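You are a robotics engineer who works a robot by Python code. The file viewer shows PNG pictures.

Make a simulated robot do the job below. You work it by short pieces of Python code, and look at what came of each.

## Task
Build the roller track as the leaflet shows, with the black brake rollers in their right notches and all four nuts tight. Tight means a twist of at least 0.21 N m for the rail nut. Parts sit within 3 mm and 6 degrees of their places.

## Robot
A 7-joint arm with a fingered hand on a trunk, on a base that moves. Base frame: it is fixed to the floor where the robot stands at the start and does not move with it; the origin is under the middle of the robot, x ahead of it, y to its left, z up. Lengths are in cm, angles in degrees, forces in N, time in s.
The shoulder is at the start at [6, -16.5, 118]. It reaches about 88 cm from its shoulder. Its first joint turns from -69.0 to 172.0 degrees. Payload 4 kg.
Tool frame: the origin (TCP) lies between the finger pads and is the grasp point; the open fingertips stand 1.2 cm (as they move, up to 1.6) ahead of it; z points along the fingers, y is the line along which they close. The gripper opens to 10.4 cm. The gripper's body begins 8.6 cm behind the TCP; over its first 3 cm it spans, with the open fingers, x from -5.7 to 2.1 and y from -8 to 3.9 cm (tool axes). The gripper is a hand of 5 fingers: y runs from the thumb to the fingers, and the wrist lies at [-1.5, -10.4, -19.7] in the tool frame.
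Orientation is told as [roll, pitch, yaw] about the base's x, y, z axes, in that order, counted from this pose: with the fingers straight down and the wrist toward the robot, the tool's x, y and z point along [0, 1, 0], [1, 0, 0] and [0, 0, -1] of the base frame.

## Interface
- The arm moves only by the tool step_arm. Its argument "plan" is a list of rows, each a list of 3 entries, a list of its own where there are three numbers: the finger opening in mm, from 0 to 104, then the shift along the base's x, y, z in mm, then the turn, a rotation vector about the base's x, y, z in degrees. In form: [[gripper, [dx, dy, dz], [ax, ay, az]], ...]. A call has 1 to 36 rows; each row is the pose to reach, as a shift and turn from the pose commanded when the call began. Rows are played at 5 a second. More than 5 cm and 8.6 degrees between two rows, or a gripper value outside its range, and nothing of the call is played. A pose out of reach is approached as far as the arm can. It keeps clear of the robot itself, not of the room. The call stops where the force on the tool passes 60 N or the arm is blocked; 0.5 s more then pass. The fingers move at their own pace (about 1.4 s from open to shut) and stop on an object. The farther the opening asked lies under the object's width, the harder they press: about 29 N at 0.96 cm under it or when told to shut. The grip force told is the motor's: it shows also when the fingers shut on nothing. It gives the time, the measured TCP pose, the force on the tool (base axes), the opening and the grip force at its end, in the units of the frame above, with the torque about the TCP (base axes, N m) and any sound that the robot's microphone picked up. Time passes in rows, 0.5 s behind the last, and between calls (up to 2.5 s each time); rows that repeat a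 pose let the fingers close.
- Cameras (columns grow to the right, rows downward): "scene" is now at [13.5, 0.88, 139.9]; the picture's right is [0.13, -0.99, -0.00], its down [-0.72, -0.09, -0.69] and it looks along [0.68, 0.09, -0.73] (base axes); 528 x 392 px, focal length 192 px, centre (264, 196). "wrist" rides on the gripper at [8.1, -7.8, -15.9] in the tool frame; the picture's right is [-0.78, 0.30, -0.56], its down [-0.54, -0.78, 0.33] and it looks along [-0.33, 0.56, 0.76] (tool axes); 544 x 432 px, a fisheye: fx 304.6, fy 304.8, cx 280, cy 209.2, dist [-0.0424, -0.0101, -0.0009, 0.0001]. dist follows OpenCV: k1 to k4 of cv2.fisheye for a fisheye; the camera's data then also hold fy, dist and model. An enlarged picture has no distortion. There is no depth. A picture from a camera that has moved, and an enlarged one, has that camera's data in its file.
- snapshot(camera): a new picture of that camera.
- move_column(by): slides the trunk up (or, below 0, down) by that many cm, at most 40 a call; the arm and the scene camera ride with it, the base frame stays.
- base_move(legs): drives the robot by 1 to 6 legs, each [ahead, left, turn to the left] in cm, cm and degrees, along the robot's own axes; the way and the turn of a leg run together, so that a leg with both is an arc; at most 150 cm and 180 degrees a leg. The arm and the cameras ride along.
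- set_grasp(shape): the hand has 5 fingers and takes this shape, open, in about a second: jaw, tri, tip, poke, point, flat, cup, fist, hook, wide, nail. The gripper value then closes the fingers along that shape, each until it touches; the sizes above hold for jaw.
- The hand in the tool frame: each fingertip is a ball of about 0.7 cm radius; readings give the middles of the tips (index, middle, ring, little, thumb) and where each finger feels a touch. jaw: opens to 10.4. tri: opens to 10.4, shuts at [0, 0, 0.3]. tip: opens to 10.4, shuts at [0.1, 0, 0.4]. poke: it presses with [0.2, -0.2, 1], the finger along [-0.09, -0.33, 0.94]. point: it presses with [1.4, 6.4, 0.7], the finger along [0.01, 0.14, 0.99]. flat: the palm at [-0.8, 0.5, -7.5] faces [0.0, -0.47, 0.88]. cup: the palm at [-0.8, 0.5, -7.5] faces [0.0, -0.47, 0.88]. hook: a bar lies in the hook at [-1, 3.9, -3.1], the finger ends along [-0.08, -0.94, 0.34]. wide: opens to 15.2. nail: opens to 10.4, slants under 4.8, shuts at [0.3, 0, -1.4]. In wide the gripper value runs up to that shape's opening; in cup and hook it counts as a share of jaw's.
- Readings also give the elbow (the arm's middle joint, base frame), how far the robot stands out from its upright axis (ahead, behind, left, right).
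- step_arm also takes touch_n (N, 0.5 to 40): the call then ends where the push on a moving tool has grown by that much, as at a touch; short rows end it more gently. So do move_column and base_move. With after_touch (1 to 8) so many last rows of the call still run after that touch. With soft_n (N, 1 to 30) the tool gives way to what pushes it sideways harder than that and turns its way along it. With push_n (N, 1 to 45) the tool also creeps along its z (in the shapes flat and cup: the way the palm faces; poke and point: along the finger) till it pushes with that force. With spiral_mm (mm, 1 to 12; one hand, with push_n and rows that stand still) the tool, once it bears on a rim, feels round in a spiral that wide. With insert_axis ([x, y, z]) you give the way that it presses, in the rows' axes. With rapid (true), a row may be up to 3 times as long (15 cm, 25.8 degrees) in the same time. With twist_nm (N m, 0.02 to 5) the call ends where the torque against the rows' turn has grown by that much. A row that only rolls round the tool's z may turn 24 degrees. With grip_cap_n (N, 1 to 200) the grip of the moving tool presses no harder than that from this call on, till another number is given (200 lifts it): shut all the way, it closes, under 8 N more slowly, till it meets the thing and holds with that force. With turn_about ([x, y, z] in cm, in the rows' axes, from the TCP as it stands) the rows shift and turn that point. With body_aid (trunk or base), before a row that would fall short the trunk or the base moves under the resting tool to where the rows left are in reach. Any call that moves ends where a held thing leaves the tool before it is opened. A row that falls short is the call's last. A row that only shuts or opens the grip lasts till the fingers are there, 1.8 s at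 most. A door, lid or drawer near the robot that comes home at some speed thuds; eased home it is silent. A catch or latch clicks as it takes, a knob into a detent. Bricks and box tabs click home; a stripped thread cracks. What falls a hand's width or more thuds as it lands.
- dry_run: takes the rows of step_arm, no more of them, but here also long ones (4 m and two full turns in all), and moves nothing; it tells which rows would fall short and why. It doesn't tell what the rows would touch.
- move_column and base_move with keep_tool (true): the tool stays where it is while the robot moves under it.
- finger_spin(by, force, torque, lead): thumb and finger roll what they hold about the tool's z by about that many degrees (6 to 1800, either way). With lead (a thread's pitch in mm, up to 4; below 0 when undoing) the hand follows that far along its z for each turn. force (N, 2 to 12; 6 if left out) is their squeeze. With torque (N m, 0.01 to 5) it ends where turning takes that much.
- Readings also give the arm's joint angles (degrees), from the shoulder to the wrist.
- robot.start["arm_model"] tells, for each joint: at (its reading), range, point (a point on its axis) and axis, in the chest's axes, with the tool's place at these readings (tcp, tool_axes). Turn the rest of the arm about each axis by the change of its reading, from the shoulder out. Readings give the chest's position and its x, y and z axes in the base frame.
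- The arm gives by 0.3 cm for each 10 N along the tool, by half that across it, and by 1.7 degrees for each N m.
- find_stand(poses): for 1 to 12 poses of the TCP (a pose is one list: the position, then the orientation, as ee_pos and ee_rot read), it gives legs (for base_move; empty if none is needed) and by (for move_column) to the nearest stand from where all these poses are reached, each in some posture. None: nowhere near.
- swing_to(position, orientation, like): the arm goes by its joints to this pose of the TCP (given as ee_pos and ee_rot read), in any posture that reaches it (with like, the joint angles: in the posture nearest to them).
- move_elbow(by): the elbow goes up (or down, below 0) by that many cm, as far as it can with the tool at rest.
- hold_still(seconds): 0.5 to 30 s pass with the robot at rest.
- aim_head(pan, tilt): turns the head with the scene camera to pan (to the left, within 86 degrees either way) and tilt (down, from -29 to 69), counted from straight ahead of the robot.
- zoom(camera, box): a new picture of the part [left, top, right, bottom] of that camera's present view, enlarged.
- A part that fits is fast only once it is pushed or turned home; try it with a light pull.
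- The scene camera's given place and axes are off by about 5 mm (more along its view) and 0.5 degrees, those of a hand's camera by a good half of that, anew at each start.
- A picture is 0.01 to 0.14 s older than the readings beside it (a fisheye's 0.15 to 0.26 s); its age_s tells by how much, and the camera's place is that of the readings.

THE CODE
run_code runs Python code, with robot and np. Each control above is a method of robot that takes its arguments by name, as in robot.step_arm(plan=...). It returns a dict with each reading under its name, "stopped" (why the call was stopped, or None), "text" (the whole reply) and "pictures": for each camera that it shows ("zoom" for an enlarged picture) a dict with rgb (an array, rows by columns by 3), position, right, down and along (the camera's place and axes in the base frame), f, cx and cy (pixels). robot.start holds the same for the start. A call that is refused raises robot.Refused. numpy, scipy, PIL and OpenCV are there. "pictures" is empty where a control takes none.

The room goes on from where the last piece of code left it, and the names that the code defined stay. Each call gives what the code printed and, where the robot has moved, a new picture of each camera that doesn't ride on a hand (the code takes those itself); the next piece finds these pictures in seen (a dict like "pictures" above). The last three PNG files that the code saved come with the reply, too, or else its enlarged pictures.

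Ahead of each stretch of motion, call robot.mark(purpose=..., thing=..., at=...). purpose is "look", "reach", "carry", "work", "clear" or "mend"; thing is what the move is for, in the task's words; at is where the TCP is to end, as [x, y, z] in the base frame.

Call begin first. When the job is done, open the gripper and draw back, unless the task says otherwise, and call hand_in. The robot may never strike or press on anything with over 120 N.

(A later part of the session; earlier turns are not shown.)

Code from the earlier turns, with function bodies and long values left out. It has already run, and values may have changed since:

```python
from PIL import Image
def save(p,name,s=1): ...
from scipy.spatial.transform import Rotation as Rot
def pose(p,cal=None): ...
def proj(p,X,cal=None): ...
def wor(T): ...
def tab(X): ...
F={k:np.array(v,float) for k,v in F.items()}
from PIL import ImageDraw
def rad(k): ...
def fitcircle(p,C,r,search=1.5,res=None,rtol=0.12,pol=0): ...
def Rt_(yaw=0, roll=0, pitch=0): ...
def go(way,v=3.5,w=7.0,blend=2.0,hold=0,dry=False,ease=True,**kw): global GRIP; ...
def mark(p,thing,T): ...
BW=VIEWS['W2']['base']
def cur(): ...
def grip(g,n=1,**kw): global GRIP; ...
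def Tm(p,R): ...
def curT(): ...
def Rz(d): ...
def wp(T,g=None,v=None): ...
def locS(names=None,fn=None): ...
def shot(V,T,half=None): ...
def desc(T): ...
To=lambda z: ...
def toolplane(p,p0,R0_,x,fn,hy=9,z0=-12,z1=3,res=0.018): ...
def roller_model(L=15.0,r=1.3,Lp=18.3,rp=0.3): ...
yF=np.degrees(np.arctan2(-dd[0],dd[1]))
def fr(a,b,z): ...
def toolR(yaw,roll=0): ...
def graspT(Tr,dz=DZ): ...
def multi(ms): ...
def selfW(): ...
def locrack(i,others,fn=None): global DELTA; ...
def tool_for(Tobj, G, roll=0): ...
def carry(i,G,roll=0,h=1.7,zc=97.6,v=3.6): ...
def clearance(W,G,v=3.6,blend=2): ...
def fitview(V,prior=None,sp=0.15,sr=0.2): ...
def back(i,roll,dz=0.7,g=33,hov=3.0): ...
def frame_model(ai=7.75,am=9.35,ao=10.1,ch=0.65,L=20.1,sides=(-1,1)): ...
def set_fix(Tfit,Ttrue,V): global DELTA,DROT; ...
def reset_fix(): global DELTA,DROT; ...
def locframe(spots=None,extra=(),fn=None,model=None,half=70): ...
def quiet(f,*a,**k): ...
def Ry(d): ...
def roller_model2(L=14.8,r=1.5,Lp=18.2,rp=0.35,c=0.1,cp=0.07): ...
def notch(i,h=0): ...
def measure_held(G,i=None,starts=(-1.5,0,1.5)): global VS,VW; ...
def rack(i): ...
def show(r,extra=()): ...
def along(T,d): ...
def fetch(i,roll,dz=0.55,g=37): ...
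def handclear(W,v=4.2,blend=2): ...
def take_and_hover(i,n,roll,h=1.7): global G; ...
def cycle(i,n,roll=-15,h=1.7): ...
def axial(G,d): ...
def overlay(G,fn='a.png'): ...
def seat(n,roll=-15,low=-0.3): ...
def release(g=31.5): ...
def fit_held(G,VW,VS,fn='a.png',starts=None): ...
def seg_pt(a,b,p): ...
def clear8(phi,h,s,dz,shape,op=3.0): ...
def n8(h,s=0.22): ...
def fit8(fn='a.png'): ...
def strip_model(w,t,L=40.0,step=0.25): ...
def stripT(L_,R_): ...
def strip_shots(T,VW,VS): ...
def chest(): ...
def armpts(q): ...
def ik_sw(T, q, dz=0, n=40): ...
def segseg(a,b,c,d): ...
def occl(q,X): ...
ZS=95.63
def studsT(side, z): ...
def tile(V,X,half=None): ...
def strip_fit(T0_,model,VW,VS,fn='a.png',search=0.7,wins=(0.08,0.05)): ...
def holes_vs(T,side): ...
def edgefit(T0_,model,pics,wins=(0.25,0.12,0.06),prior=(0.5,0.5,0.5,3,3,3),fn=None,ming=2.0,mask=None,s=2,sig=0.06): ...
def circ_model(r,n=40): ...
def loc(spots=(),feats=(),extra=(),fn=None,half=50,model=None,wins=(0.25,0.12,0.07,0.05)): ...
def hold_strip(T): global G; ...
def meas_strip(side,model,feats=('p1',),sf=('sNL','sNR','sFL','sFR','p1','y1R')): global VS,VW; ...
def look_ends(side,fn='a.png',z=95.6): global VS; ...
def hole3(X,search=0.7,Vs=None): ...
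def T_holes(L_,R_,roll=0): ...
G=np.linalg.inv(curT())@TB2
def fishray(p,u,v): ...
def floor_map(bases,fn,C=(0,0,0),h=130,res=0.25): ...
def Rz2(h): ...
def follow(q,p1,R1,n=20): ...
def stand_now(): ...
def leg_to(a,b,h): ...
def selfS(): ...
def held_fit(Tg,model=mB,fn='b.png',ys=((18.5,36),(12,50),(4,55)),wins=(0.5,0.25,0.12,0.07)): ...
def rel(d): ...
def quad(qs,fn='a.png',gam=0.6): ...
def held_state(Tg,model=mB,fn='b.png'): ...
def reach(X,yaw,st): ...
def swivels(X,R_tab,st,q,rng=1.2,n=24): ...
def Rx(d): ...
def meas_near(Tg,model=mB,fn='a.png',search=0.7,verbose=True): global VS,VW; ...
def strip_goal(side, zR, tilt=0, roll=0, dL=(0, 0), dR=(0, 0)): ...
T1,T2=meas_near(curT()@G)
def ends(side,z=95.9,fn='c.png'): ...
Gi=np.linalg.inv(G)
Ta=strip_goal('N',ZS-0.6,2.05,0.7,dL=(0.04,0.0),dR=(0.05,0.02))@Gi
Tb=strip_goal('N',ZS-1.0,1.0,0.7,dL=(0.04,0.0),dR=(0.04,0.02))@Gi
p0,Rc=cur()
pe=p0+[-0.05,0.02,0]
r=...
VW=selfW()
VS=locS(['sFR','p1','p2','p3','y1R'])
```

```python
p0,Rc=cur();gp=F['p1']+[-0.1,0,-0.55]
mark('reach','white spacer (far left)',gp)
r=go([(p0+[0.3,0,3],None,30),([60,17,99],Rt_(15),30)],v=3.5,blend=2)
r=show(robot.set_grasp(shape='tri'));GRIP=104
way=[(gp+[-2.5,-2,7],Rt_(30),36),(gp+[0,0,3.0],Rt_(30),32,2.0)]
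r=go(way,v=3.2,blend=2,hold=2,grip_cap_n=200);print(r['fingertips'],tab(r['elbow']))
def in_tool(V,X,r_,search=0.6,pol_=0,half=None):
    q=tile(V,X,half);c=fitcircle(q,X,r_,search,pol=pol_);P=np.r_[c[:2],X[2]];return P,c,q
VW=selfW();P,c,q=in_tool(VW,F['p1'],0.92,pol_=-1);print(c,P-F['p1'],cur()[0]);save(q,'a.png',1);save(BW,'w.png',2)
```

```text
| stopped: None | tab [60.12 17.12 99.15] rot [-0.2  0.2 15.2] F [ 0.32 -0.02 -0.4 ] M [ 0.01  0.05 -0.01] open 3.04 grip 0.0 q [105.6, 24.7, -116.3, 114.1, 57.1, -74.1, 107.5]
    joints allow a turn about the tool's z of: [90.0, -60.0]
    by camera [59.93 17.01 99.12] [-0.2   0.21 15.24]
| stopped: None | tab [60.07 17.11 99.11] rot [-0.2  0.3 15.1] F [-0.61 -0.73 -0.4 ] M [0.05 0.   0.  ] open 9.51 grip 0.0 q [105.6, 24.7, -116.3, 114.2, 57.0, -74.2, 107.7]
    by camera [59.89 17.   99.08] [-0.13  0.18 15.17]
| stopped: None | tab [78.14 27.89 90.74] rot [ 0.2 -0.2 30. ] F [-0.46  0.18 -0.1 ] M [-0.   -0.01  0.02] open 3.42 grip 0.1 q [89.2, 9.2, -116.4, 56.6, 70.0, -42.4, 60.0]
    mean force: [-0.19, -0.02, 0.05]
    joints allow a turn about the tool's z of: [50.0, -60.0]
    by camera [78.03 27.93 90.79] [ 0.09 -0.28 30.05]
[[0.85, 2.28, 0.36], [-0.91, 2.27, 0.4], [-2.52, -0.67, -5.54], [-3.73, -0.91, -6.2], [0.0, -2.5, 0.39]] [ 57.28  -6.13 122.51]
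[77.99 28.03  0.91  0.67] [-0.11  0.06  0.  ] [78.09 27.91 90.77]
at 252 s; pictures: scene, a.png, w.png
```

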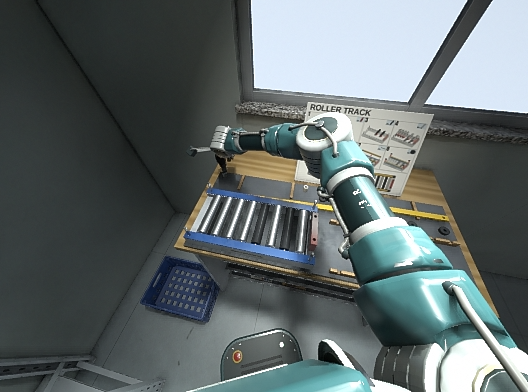

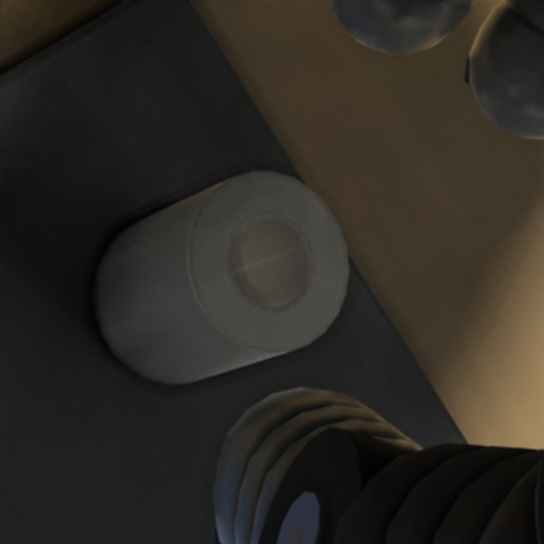

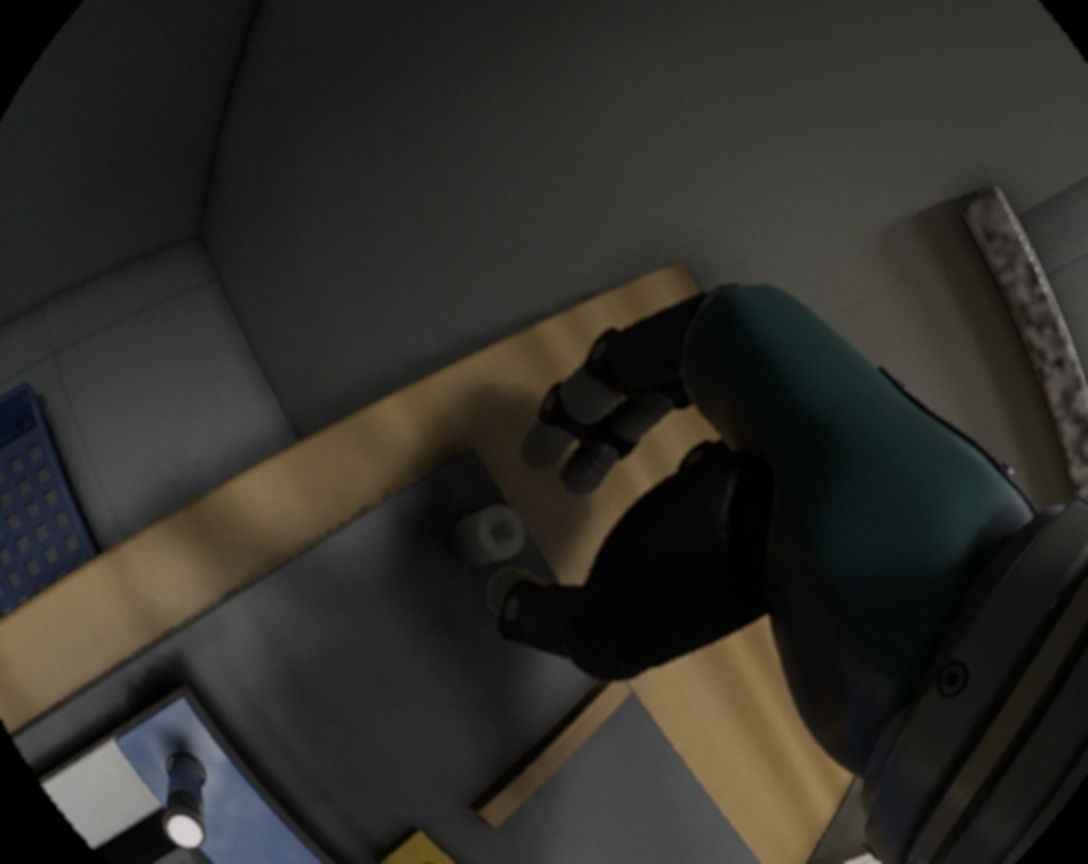

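```python
gp=np.r_[P[:2],87.85]-tab(Rt_(30)@[-0.02,0.03,0])
mark('reach','white spacer (far left)',gp)
r=go([(gp,Rt_(30),30)],v=1.3,blend=1.5)
r=grip(12,2);
VW=selfW();P2,c,q=in_tool(VW,P,0.92,pol_=0);print(c,(np.linalg.inv(curT())@np.r_[P2,1])[:3]);quad([q,tile(VW,P,55)])
```

```text
| stopped: None | tab [78.1  28.07 87.92] rot [ 0.2 -0.2 30. ] F [-0.89 -0.61  0.4 ] M [ 0.01 -0.02  0.01] open 3.21 grip 0.0 q [85.9, 7.9, -116.5, 53.9, 67.8, -40.6, 60.9]
    joints allow a turn about the tool's z of: [50.0, -20.0]
    by camera [77.94 28.   87.84] [ 0.28 -0.17 30.05]
| stopped: None | tab [78.1  28.06 87.92] rot [ 0.2 -0.2 30. ] F [-0.22 -0.02 -0.8 ] M [-0.02 -0.05 -0.01] open 1.52 grip 6.5 q [85.9, 7.9, -116.5, 54.0, 67.8, -40.6, 60.9]
    mean force: [-0.15, -0.06, -0.16]
    fingertips: [[0.82, 1.11, 0.38], [-0.96, 1.33, 0.23], [-2.53, -0.73, -6.22], [-3.62, -0.81, -6.83], [0.15, -1.22, 0.17]]
    touch: [[0.54, 0.92, 0.34], [-0.56, 0.87, 0.29], -, -, [0.21, -0.63, 0.18]]
    joints allow a turn about the tool's z of: [50.0, -20.0]
    by camera [77.93 27.99 87.84] [ 0.26 -0.17 30.06]
[78.34 28.07  0.9   0.64] [-0.12  0.3  -0.52]
at 256 s; pictures: scene, a.png
```

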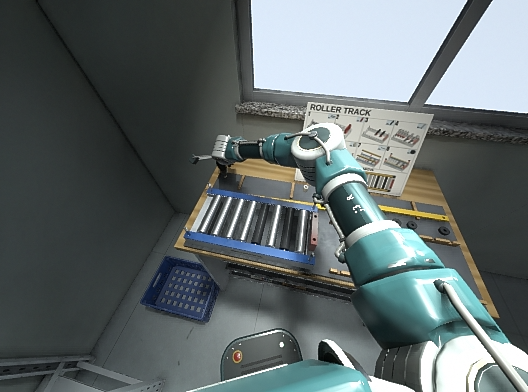

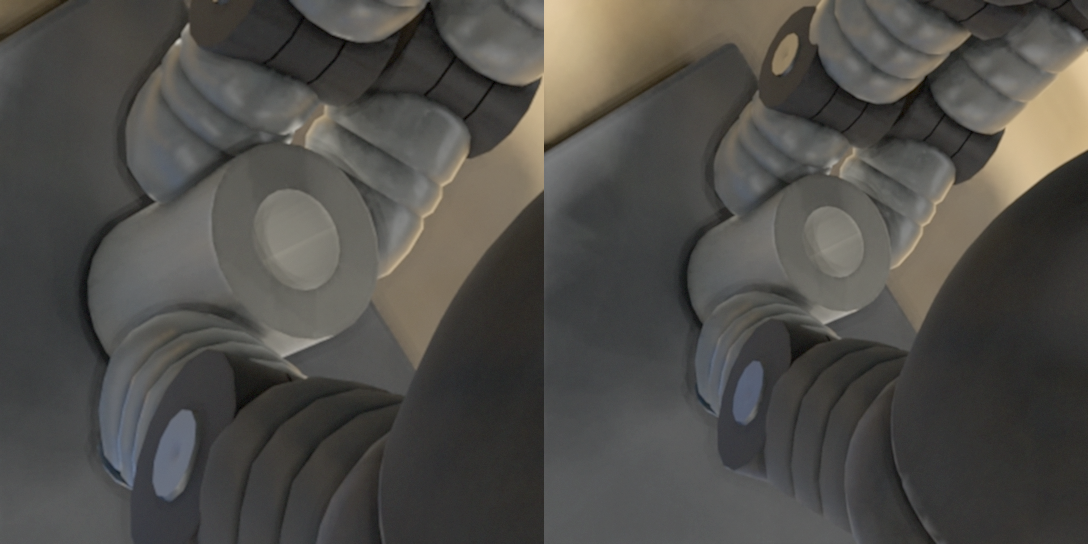

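```python
def cyl_model(r,h,hole=None,bottom=True,n=48):
    def m(cam):
        t=np.linspace(0,2*np.pi,n,endpoint=False);C=np.c_[np.cos(t),np.sin(t),0*t];Dd=np.c_[-np.sin(t),np.cos(t),0*t]
        P=[r*C];D=[Dd]
        if hole:P.append(hole*C[::2]);D.append(Dd[::2])
        a0=np.arctan2(cam[1],cam[0]);da=np.arccos(min(1,r/np.hypot(cam[0],cam[1])))
        for s in(-1,1):
            z=np.arange(-h+0.1,-0.05,0.1);P.append(np.c_[np.full_like(z,r*np.cos(a0+s*da)),np.full_like(z,r*np.sin(a0+s*da)),z]);D.append(np.tile([0,0,1.],(len(z),1)))
        if bottom:
            k=np.cos(t-a0)>np.cos(da);P.append(r*C[k]+[0,0,-h]);D.append(Dd[k])
        return np.vstack(P),np.vstack(D)
    return m
mP=cyl_model(0.91,2.0,0.45)
Tp=edgefit(Tm(P2,np.eye(3)),mP,[q],wins=(0.12,0.06,0.04),prior=(0.1,0.1,0.05,2,2,0.01),fn='b.png',s=2);print(desc(Tp))
GP=np.linalg.inv(curT())@Tp;print('bottom in tool',(GP@[0,0,-2,1])[:3])
def over(stud,yaw,gap,GP,h=2.0):
    R=Rt_(yaw);return np.r_[F[stud][:2],ZS+gap]-tab(R@(GP@[0,0,-h,1])[:3]),R
p0,_=cur();pe,Re=over('sFL',30,0.5,GP);pe+=[-0.1,0.05,0]
mark('carry','white spacer to the far-left stud',pe)
r=go([(p0+[0,0,2.5],None,12),(p0+[-3,0,8.5],None,12),(pe+[2.5,0,1.2],Re,12),(pe,Re,12,1.5)],v=3.0,blend=2,hold=2)
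VW=selfW();X=(curT()@GP)[:3,3];quad([tile(VW,X+[0,0,-1.5],36),tile(VW,X+[0,0,-3],70)]);save(BW,'w.png',2)
```

```text
edgefit x [ 0.02  0.   -0.01 -1.15  1.35 -0.  ] sd [0.03 0.01 0.04 0.91 1.21 0.01] inl 94 / 100
[78.35 28.07 88.4  -1.15  1.35 -0.01]
bottom in tool [-0.15  0.25  1.48]
| stopped: None | tab [65.05 27.88 97.68] rot [ 0.   0.2 30. ] F [-0.37  0.15 -0.7 ] M [-0.05 -0.02 -0.02] open 1.37 grip 2.3 q [101.4, 13.1, -115.7, 89.2, 61.9, -57.7, 85.0]
    mean force: [0.03, -0.09, -0.53]
    touch: [[0.46, 0.91, 0.37], [-0.5, 0.81, 0.4], -, -, [0.17, -0.69, 0.26]]
    joints allow a turn about the tool's z of: [100.0, -120.0]
    by camera [64.92 27.84 97.75] [ 0.09  0.22 29.96]
at 259 s; pictures: scene, b.png, a.png, w.png
```

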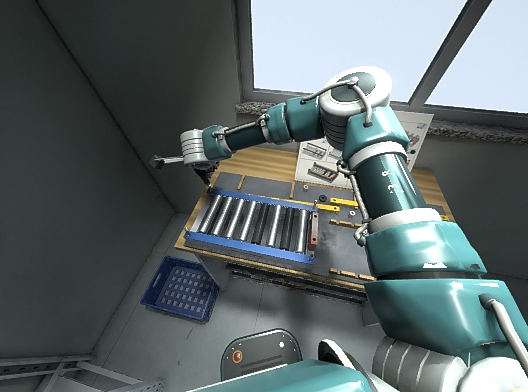

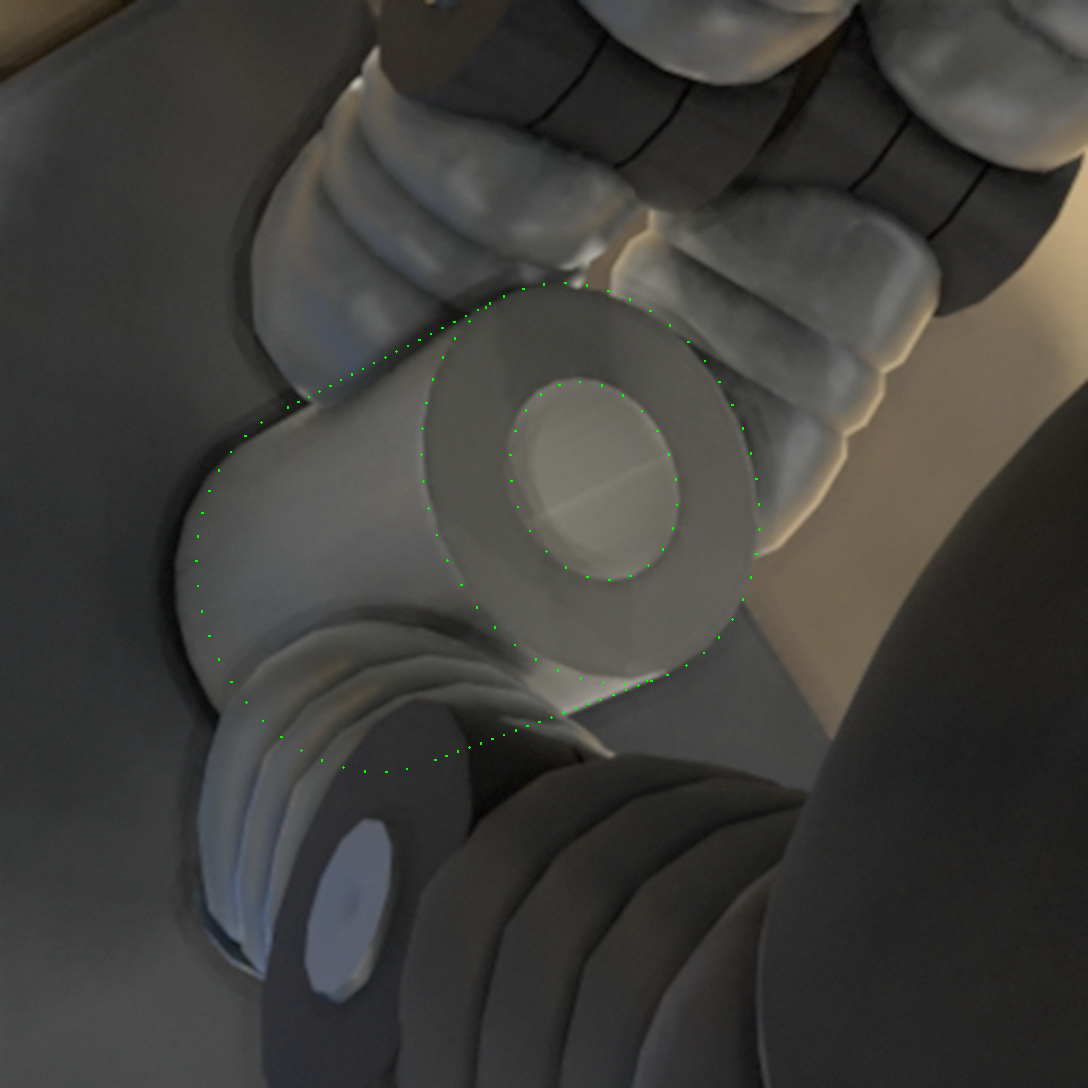

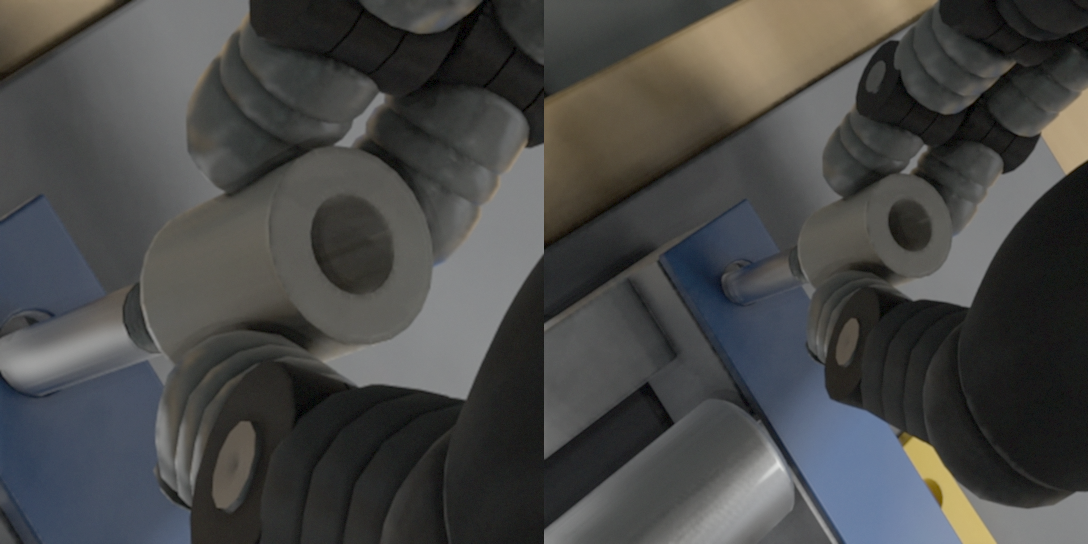

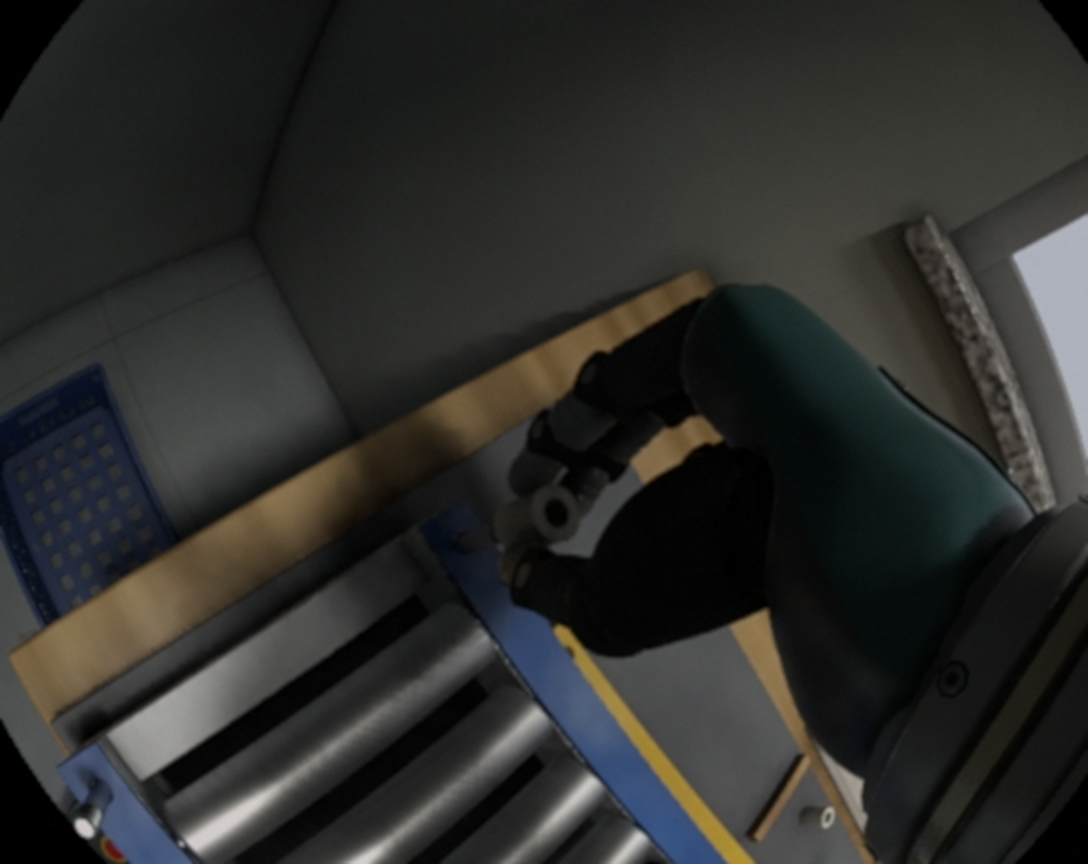

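```python
def stud_model(z0=91.3,z1=94.0,top=False,r=0.4):
    def m(cam):  # object frame: origin at the stud's top centre
        a0=np.arctan2(cam[1],cam[0]);da=np.arccos(r/np.hypot(cam[0],cam[1]));P=[];D=[]
        for s in(-1,1):
            z=np.arange(z0,z1,0.1)-ZS;P.append(np.c_[np.full_like(z,r*np.cos(a0+s*da)),np.full_like(z,r*np.sin(a0+s*da)),z]);D.append(np.tile([0,0,1.],(len(z),1)))
        if top:
            p,d=circ_model(0.3,30)(cam);P.append(p);D.append(d)
        return np.vstack(P),np.vstack(D)
    return m
def locst(studs,feats=(),fn=None,under=None,z0=91.5,z1=94.0,wins=(0.25,0.12,0.06,0.04),extra=(),spots=()):
    reset_fix();V=selfW();O=Tm(cur()[0],Rz(yF));Oi=np.linalg.inv(O);pics=[];ms=[]
    for k in studs:
        X=F[k]-[0,0,2];q=tile(V,X,36 if k==under else None)
        if q is not None:pics.append(q);ms.append((stud_model(z0,z1,k!=under),Oi@Tm(F[k],np.eye(3))))
    for k in feats:
        q=tile(V,F[k])
        if q is not None:pics.append(q);ms.append((circ_model(rad(k)),Oi@Tm(F[k],np.eye(3))))
    for X,h in spots:
        q=tile(V,X,h)
        if q is not None:pics.append(q)
    ms+=[(m,Oi@T) for m,T in extra]
    T=edgefit(O,multi(ms),pics,wins=wins,prior=(0.12,0.12,0.08,0.12,0.12,0.12),fn=fn,s=1)
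    return set_fix(T,O,V)
def fit_cyl(V,Tg,model,fn=None,VS=None,half=30):
    pics=[tile(V,Tg[:3,3]-[0,0,0.8],half)]
    if VS is not None:pics.append(tile(VS,Tg[:3,3]-[0,0,1],12))
    return edgefit(Tg,model,pics,wins=(0.2,0.12,0.06,0.04),prior=(0.15,0.15,0.1,5,5,0.01),fn=fn,s=1 if VS is not None else 2)
VW=locst(['sFL','sNL'],['p2'],fn='a.png',under='sFL')
Tp=fit_cyl(VW,curT()@GP,mP,'b.png');print(desc(Tp));GP=np.linalg.inv(curT())@Tp;print('top in tool',GP[:3,3],'bottom vs stud',(Tp@[0,0,-2,1])[:3]-F['sFL'])
VS=locS(['sNL','sNR','sFR','p2','y1R']);save(tile(VS,F['sFL']+[0,0,0.5],14),'c.png',2)
```

```text
edgefit x [-0.01 -0.06  0.02 -0.01 -0.01  0.08] sd [0.03 0.01 0.05 0.08 0.1  0.04] inl 140 / 163
hand shift [ 0.01  0.06 -0.02] rot [-0.01 -0.03 -0.06] tcp [64.99 27.92 97.7 ]
edgefit x [-0.12 -0.05 -0.07  0.65  1.95 -0.  ] sd [0.06 0.02 0.08 0.88 1.3  0.01] inl 94 / 99
[65.21 27.91 98.15 -0.85  3.55 -0.19]
top in tool [-0.11  0.18 -0.46] bottom vs stud [-0.33  0.02  0.53]
scene fix [ 0.01 -0.    0.    0.01 -0.   -0.  ] {'sNL': 0.0, 'sNR': 0.01, 'sFR': 0.01, 'p2': 0.0, 'y1R': 0.0}
at 259 s; pictures: a.png, b.png, c.png
```

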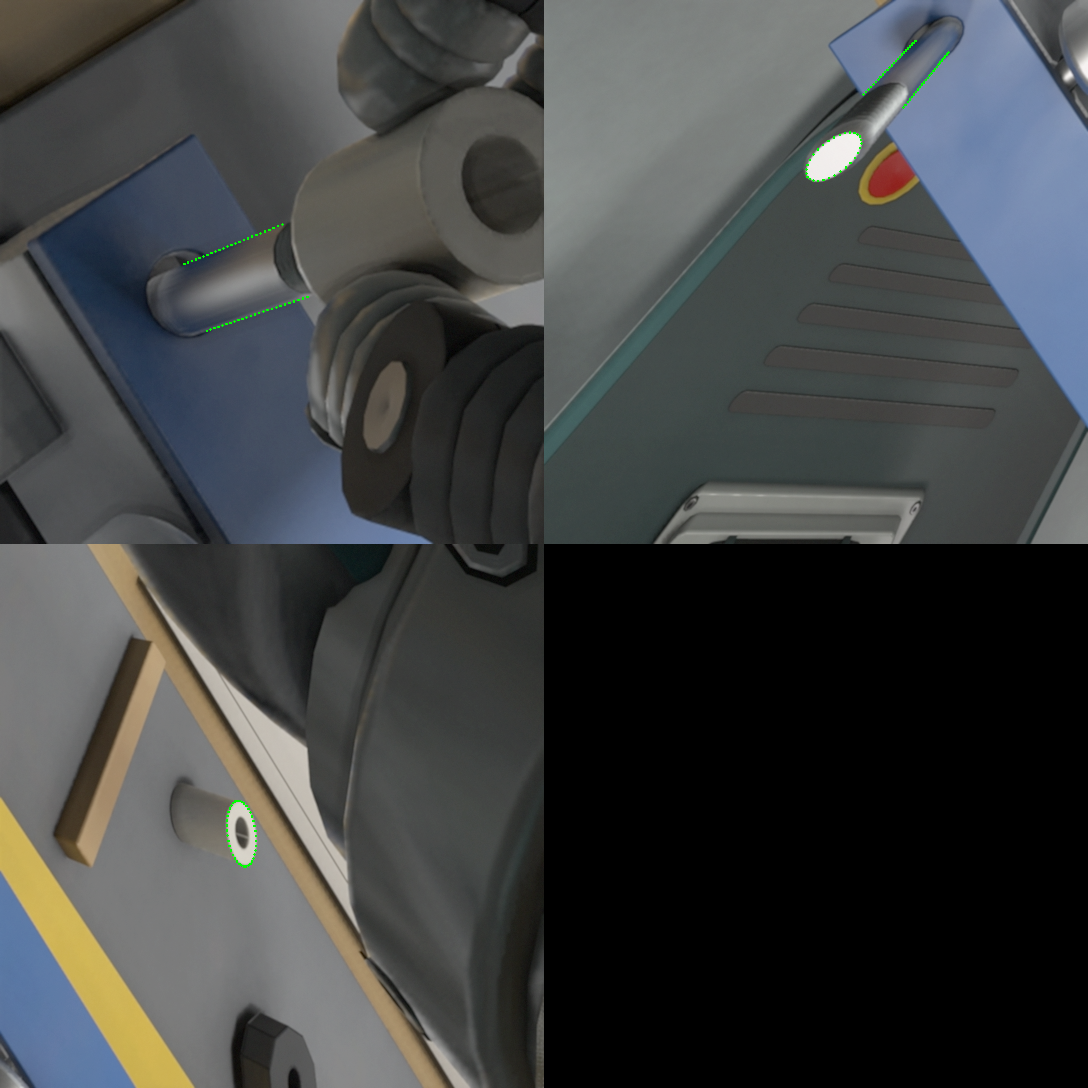

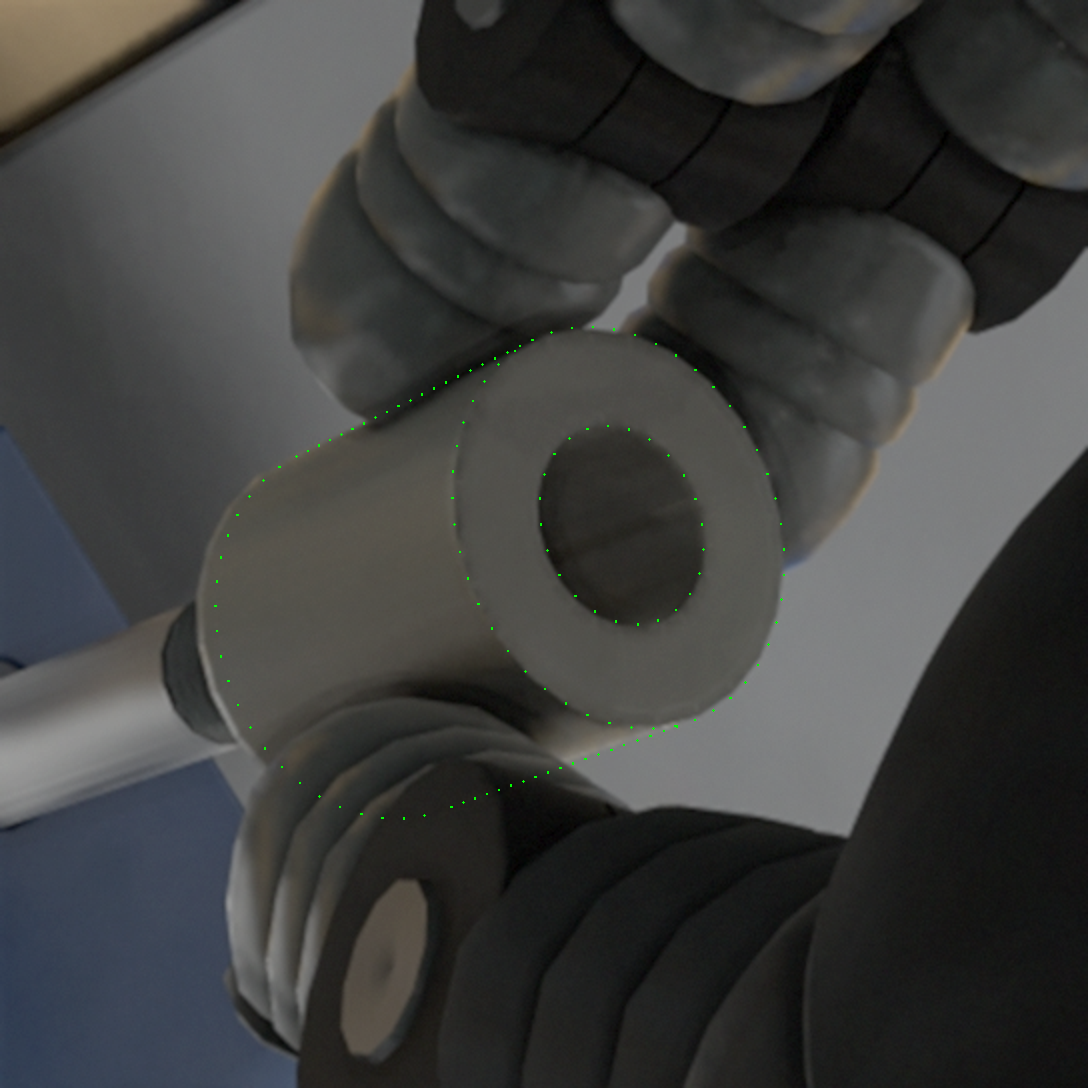

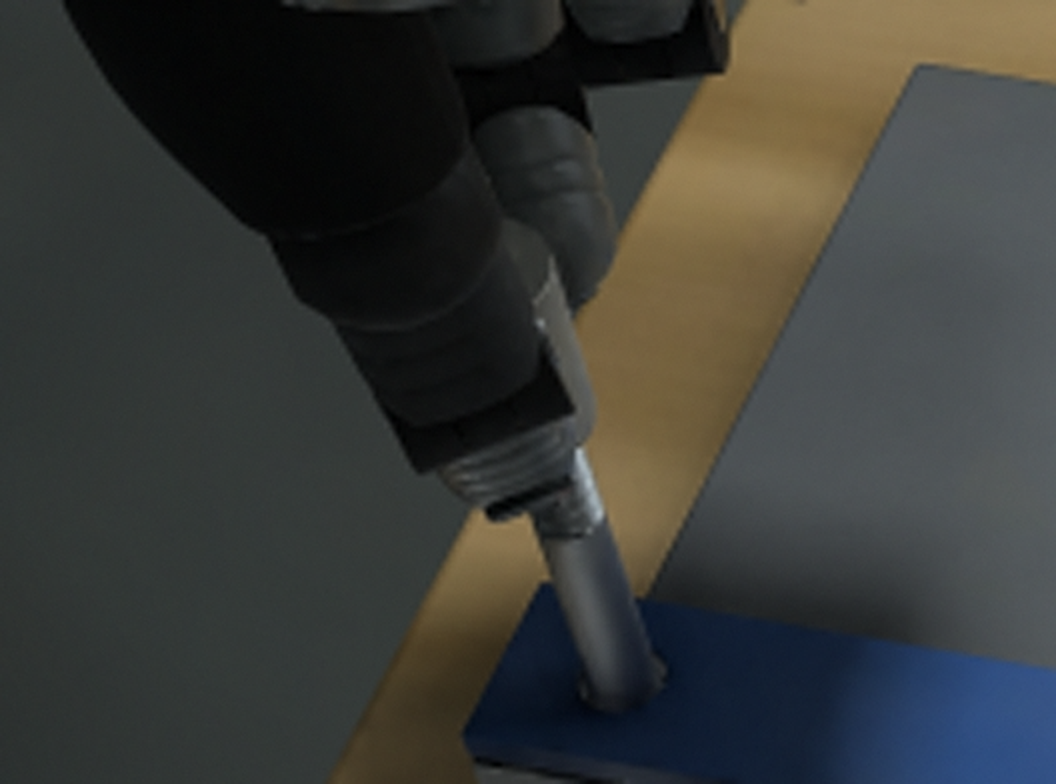

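```python
def overlay_m(q,T,model,s=2,gam=0.7):
    o,R=pose(q);c=(np.linalg.inv(T)@np.r_[tab(o),1])[:3];P,D=model(c);uv=proj(q,wor(P@T[:3,:3].T+T[:3,3]))
    I=Image.fromarray((255*(np.asarray(q['rgb'])/255.)**gam).astype(np.uint8));I=I.resize((I.width*s,I.height*s),Image.BICUBIC);d=ImageDraw.Draw(I)
    for u,v in uv*s:
        if abs(u)<5000 and abs(v)<5000:d.ellipse([u-1,v-1,u+0.5,v+0.5],fill=(0,255,0))
    return I
S=Image.new('RGB',(1088,1088))
q1=tile(VW,F['p2']-[0,0,1],22);q2=tile(VS,F['p2']-[0,0,1],8)
for i,h in enumerate((2.0,2.2)):
    S.paste(overlay_m(q1,Tm(F['p2'],np.eye(3)),cyl_model(0.9,h,0.45),1),(i*544,0));S.paste(overlay_m(q2,Tm(F['p2'],np.eye(3)),cyl_model(0.9,h,0.45),1),(i*544,544))
S.save('a.png')
for h in (2.0,2.1,2.2):
    Tp=fit_cyl(VW,curT()@GP,cyl_model(0.9,h,0.45),'b.png');print(h,desc(Tp),(Tp@[0,0,-h,1])[:3]-F['sFL'])
```

```text
edgefit x [ 0.01  0.   -0.01  0.24 -0.82 -0.  ] sd [0.06 0.02 0.08 0.76 1.45 0.01] inl 97 / 103
2.0 [65.21 27.91 98.14 -0.6   2.73 -0.18] [-0.29  0.03  0.51]
edgefit x [-0.02  0.    0.02  0.3   0.25 -0.  ] sd [0.06 0.02 0.07 0.71 1.19 0.01] inl 100 / 114
2.1 [65.19 27.92 98.17 -0.55  3.8  -0.19] [-0.36  0.03  0.45]
edgefit x [ 0.01  0.   -0.01  0.27 -0.58 -0.  ] sd [0.06 0.02 0.07 0.66 0.88 0.01] inl 109 / 116
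2.2 [65.21 27.91 98.14 -0.57  2.98 -0.18] [-0.32  0.03  0.32]
at 259 s; pictures: a.png, b.png
```

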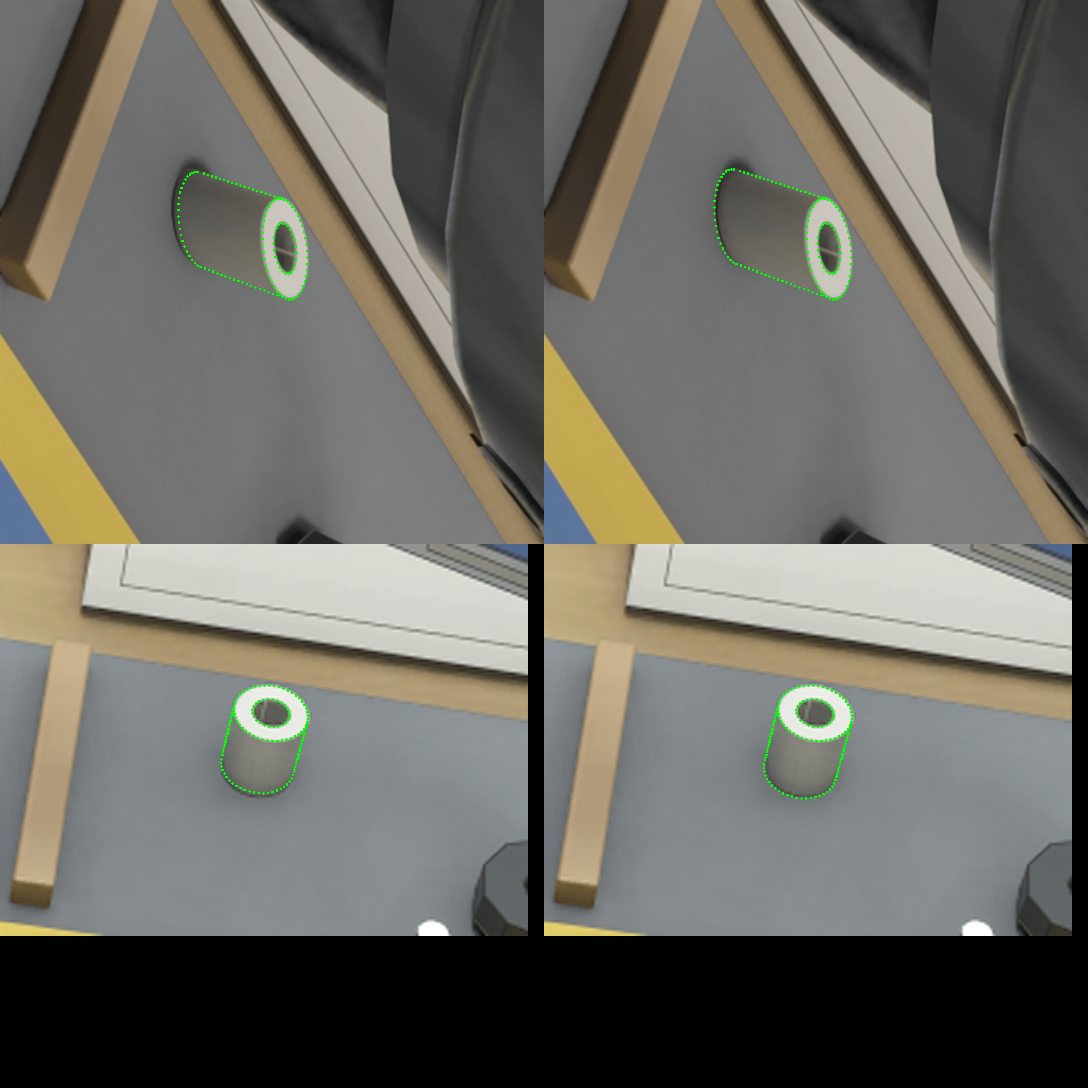

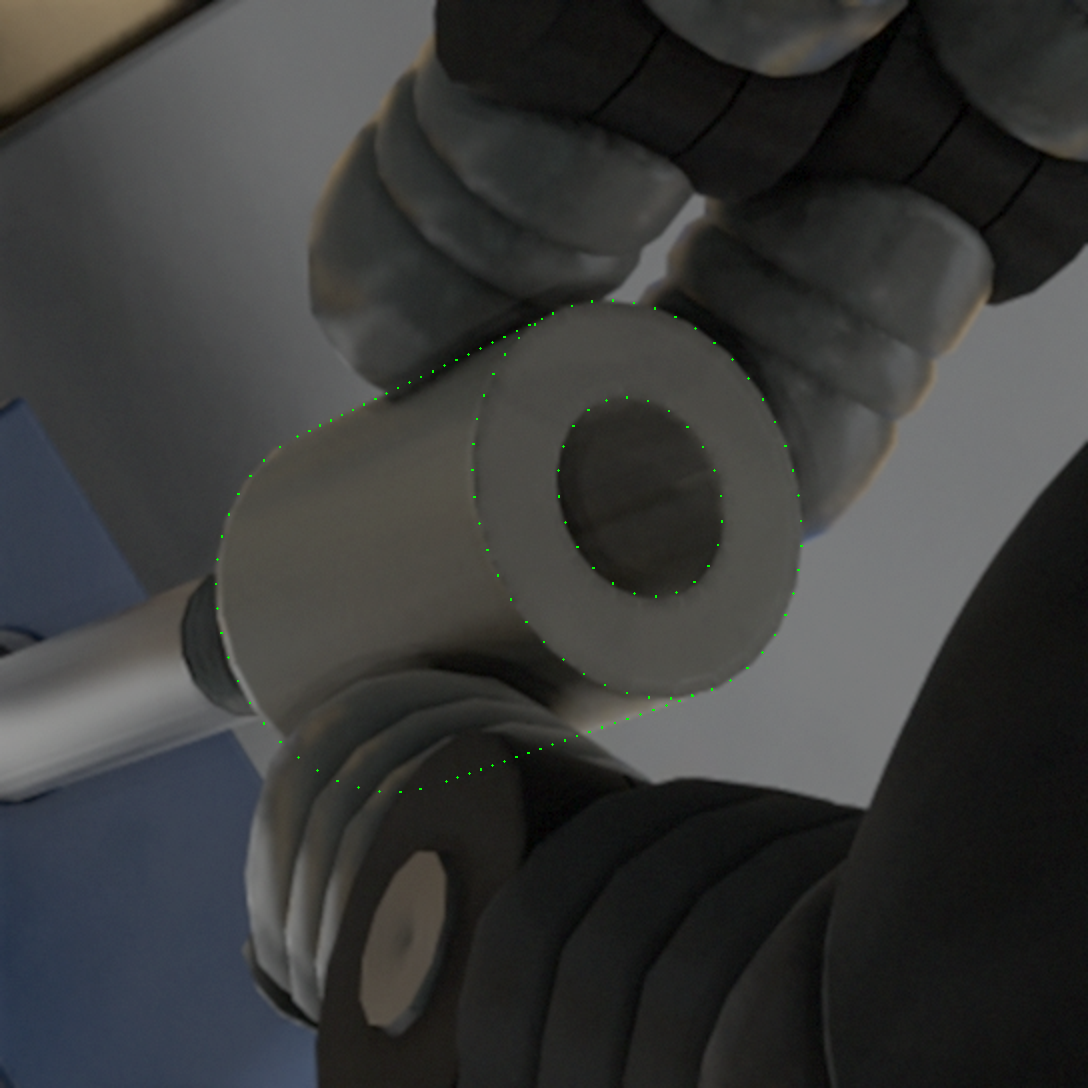

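```python
HP=2.2;mP=cyl_model(0.9,HP,0.45)
def upright_goal(Tp,stud,zb,h):
    # tool pose that stands the held cylinder upright on the stud's axis, its bottom at zb
    ax=Tp[:3,2];rv=np.cross(ax,[0,0,1]);Rr=Rot.from_rotvec(rv).as_matrix();b=(Tp@[0,0,-h,1])[:3];T=curT()
    return Tm(np.r_[F[stud][:2],zb]+Rr@(T[:3,3]-b),Rr@T[:3,:3])
Ta=upright_goal(Tp,'sFL',ZS+0.2,HP);Tb=upright_goal(Tp,'sFL',ZS-0.5,HP);Tc=upright_goal(Tp,'sFL',91.35,HP)
mark('work','white spacer down the far-left stud',Tc[:3,3])
r=go([wp(Ta,12,0.15),wp(Tb,12,0.25),wp(Tc,12,0.5)],w=1.2,blend=1.2,touch_n=2.5)
VW=selfW();X=(curT()@GP)[:3,3];quad([tile(VW,X+[0,0,-1],36),tile(VS,X+[0,0,-1],14)]);print(X)
```

```text
| stopped: None | tab [65.28 27.74 92.99] rot [-1.1 -2.3 29.9] F [-0.07 -0.19  0.3 ] M [0.03 0.01 0.03] open 1.15 grip 0.3 q [94.9, 12.7, -116.0, 88.4, 51.6, -58.3, 89.4]
    touch: [[0.52, 0.83, 0.45], [-0.44, 0.73, 0.34], -, -, [0.12, -0.64, 0.3]]
    joints allow a turn about the tool's z of: [100.0, -40.0]
    by camera [65.09 27.68 92.91] [-1.06 -2.29 29.94]
[65.38 27.7  93.41]
at 262 s; pictures: scene, a.png
```

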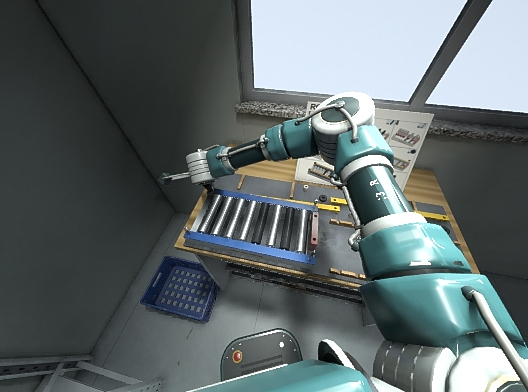

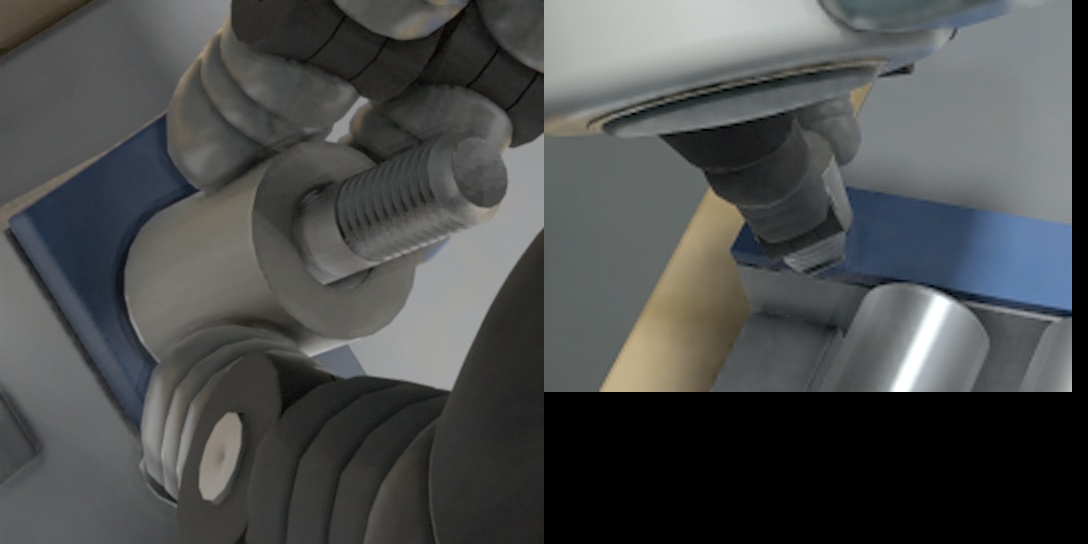

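```python
def pick_spacer(k,yaw,via,name,g0=28,bias=(-0.1,0.03)):
    p0,_=cur();R=Rt_(yaw);gp=F[k]+[bias[0],bias[1],-0.55]-tab(R@[-0.08,0.15,0])
    mark('clear','let go of the spacer',np.r_[p0[:2],98]);robot.step_arm(plan=[[g0,[0,0,0],[0,0,0]]])
    global GRIP;GRIP=g0
    mark('reach',name,gp)
    way=[(np.r_[p0[:2],98.3],None,g0,2.5)]+via+[(gp+[0,0,4.5],R,30),(gp+[0,0,1.2],R,30,2.0),(gp,R,30,1.0)]
    r=go(way,v=3.8,blend=2)
    return r
r=pick_spacer('p2',30,[([73,5,98.3],Rt_(30),30)],'white spacer (second)')
VW=selfW();P,c,q=in_tool(VW,F['p2'],0.9);print(c,(np.linalg.inv(curT())@np.r_[P,1])[:3])
r=grip(8,1)
VW=selfW();Tp=fit_cyl(VW,Tm((curT()@[-0.11,0.2,0,1])[:3]*[1,1,0]+[0,0,88.41],np.eye(3)),mP,'b.png');GP=np.linalg.inv(curT())@Tp;print(desc(Tp),GP[:3,3])
```

```text
| stopped: None | tab [77.2  -5.93 87.94] rot [ 0.  -0.6 29.9] F [ 0.31  0.52 -0.3 ] M [-0.01  0.02  0.  ] open 2.96 grip 0.1 q [92.3, 61.1, -121.7, 97.0, 51.2, -32.3, 56.9]
    joints allow a turn about the tool's z of: [160.0, -10.0]
    by camera [77.29 -5.9  87.95] [-0.05 -0.45 30.02]
[77.39 -6.    0.89  0.76] [-0.14  0.09 -0.46]
| stopped: None | tab [77.19 -5.92 87.96] rot [ 0.  -0.6 29.9] F [-0.24  0.74  0.  ] M [0.   0.01 0.03] open 1.14 grip 14.7 q [92.4, 61.1, -121.7, 97.0, 51.2, -32.3, 56.9]
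    mean force: [-0.03, 0.2, 0.09]
    fingertips: [[0.92, 1.04, 0.29], [-0.87, 1.1, 0.34], [-2.45, -0.62, -6.1], [-3.62, -0.74, -6.58], [0.17, -1.12, 0.18]]
    touch: [[0.61, 0.79, 0.26], [-0.51, 0.74, 0.38], -, -, [0.06, -0.61, 0.19]]
    joints allow a turn about the tool's z of: [160.0, -10.0]
    by camera [77.28 -5.89 87.97] [-0.05 -0.46 30.01]
edgefit x [ 0.05  0.01  0.05 -1.79  3.13  0.  ] sd [0.05 0.02 0.07 0.66 0.89 0.01] inl 106 / 111
[77.52 -5.89 88.46 -1.79  3.12 -0.05] [-0.13  0.26 -0.49]
at 269 s; pictures: scene, b.png
```

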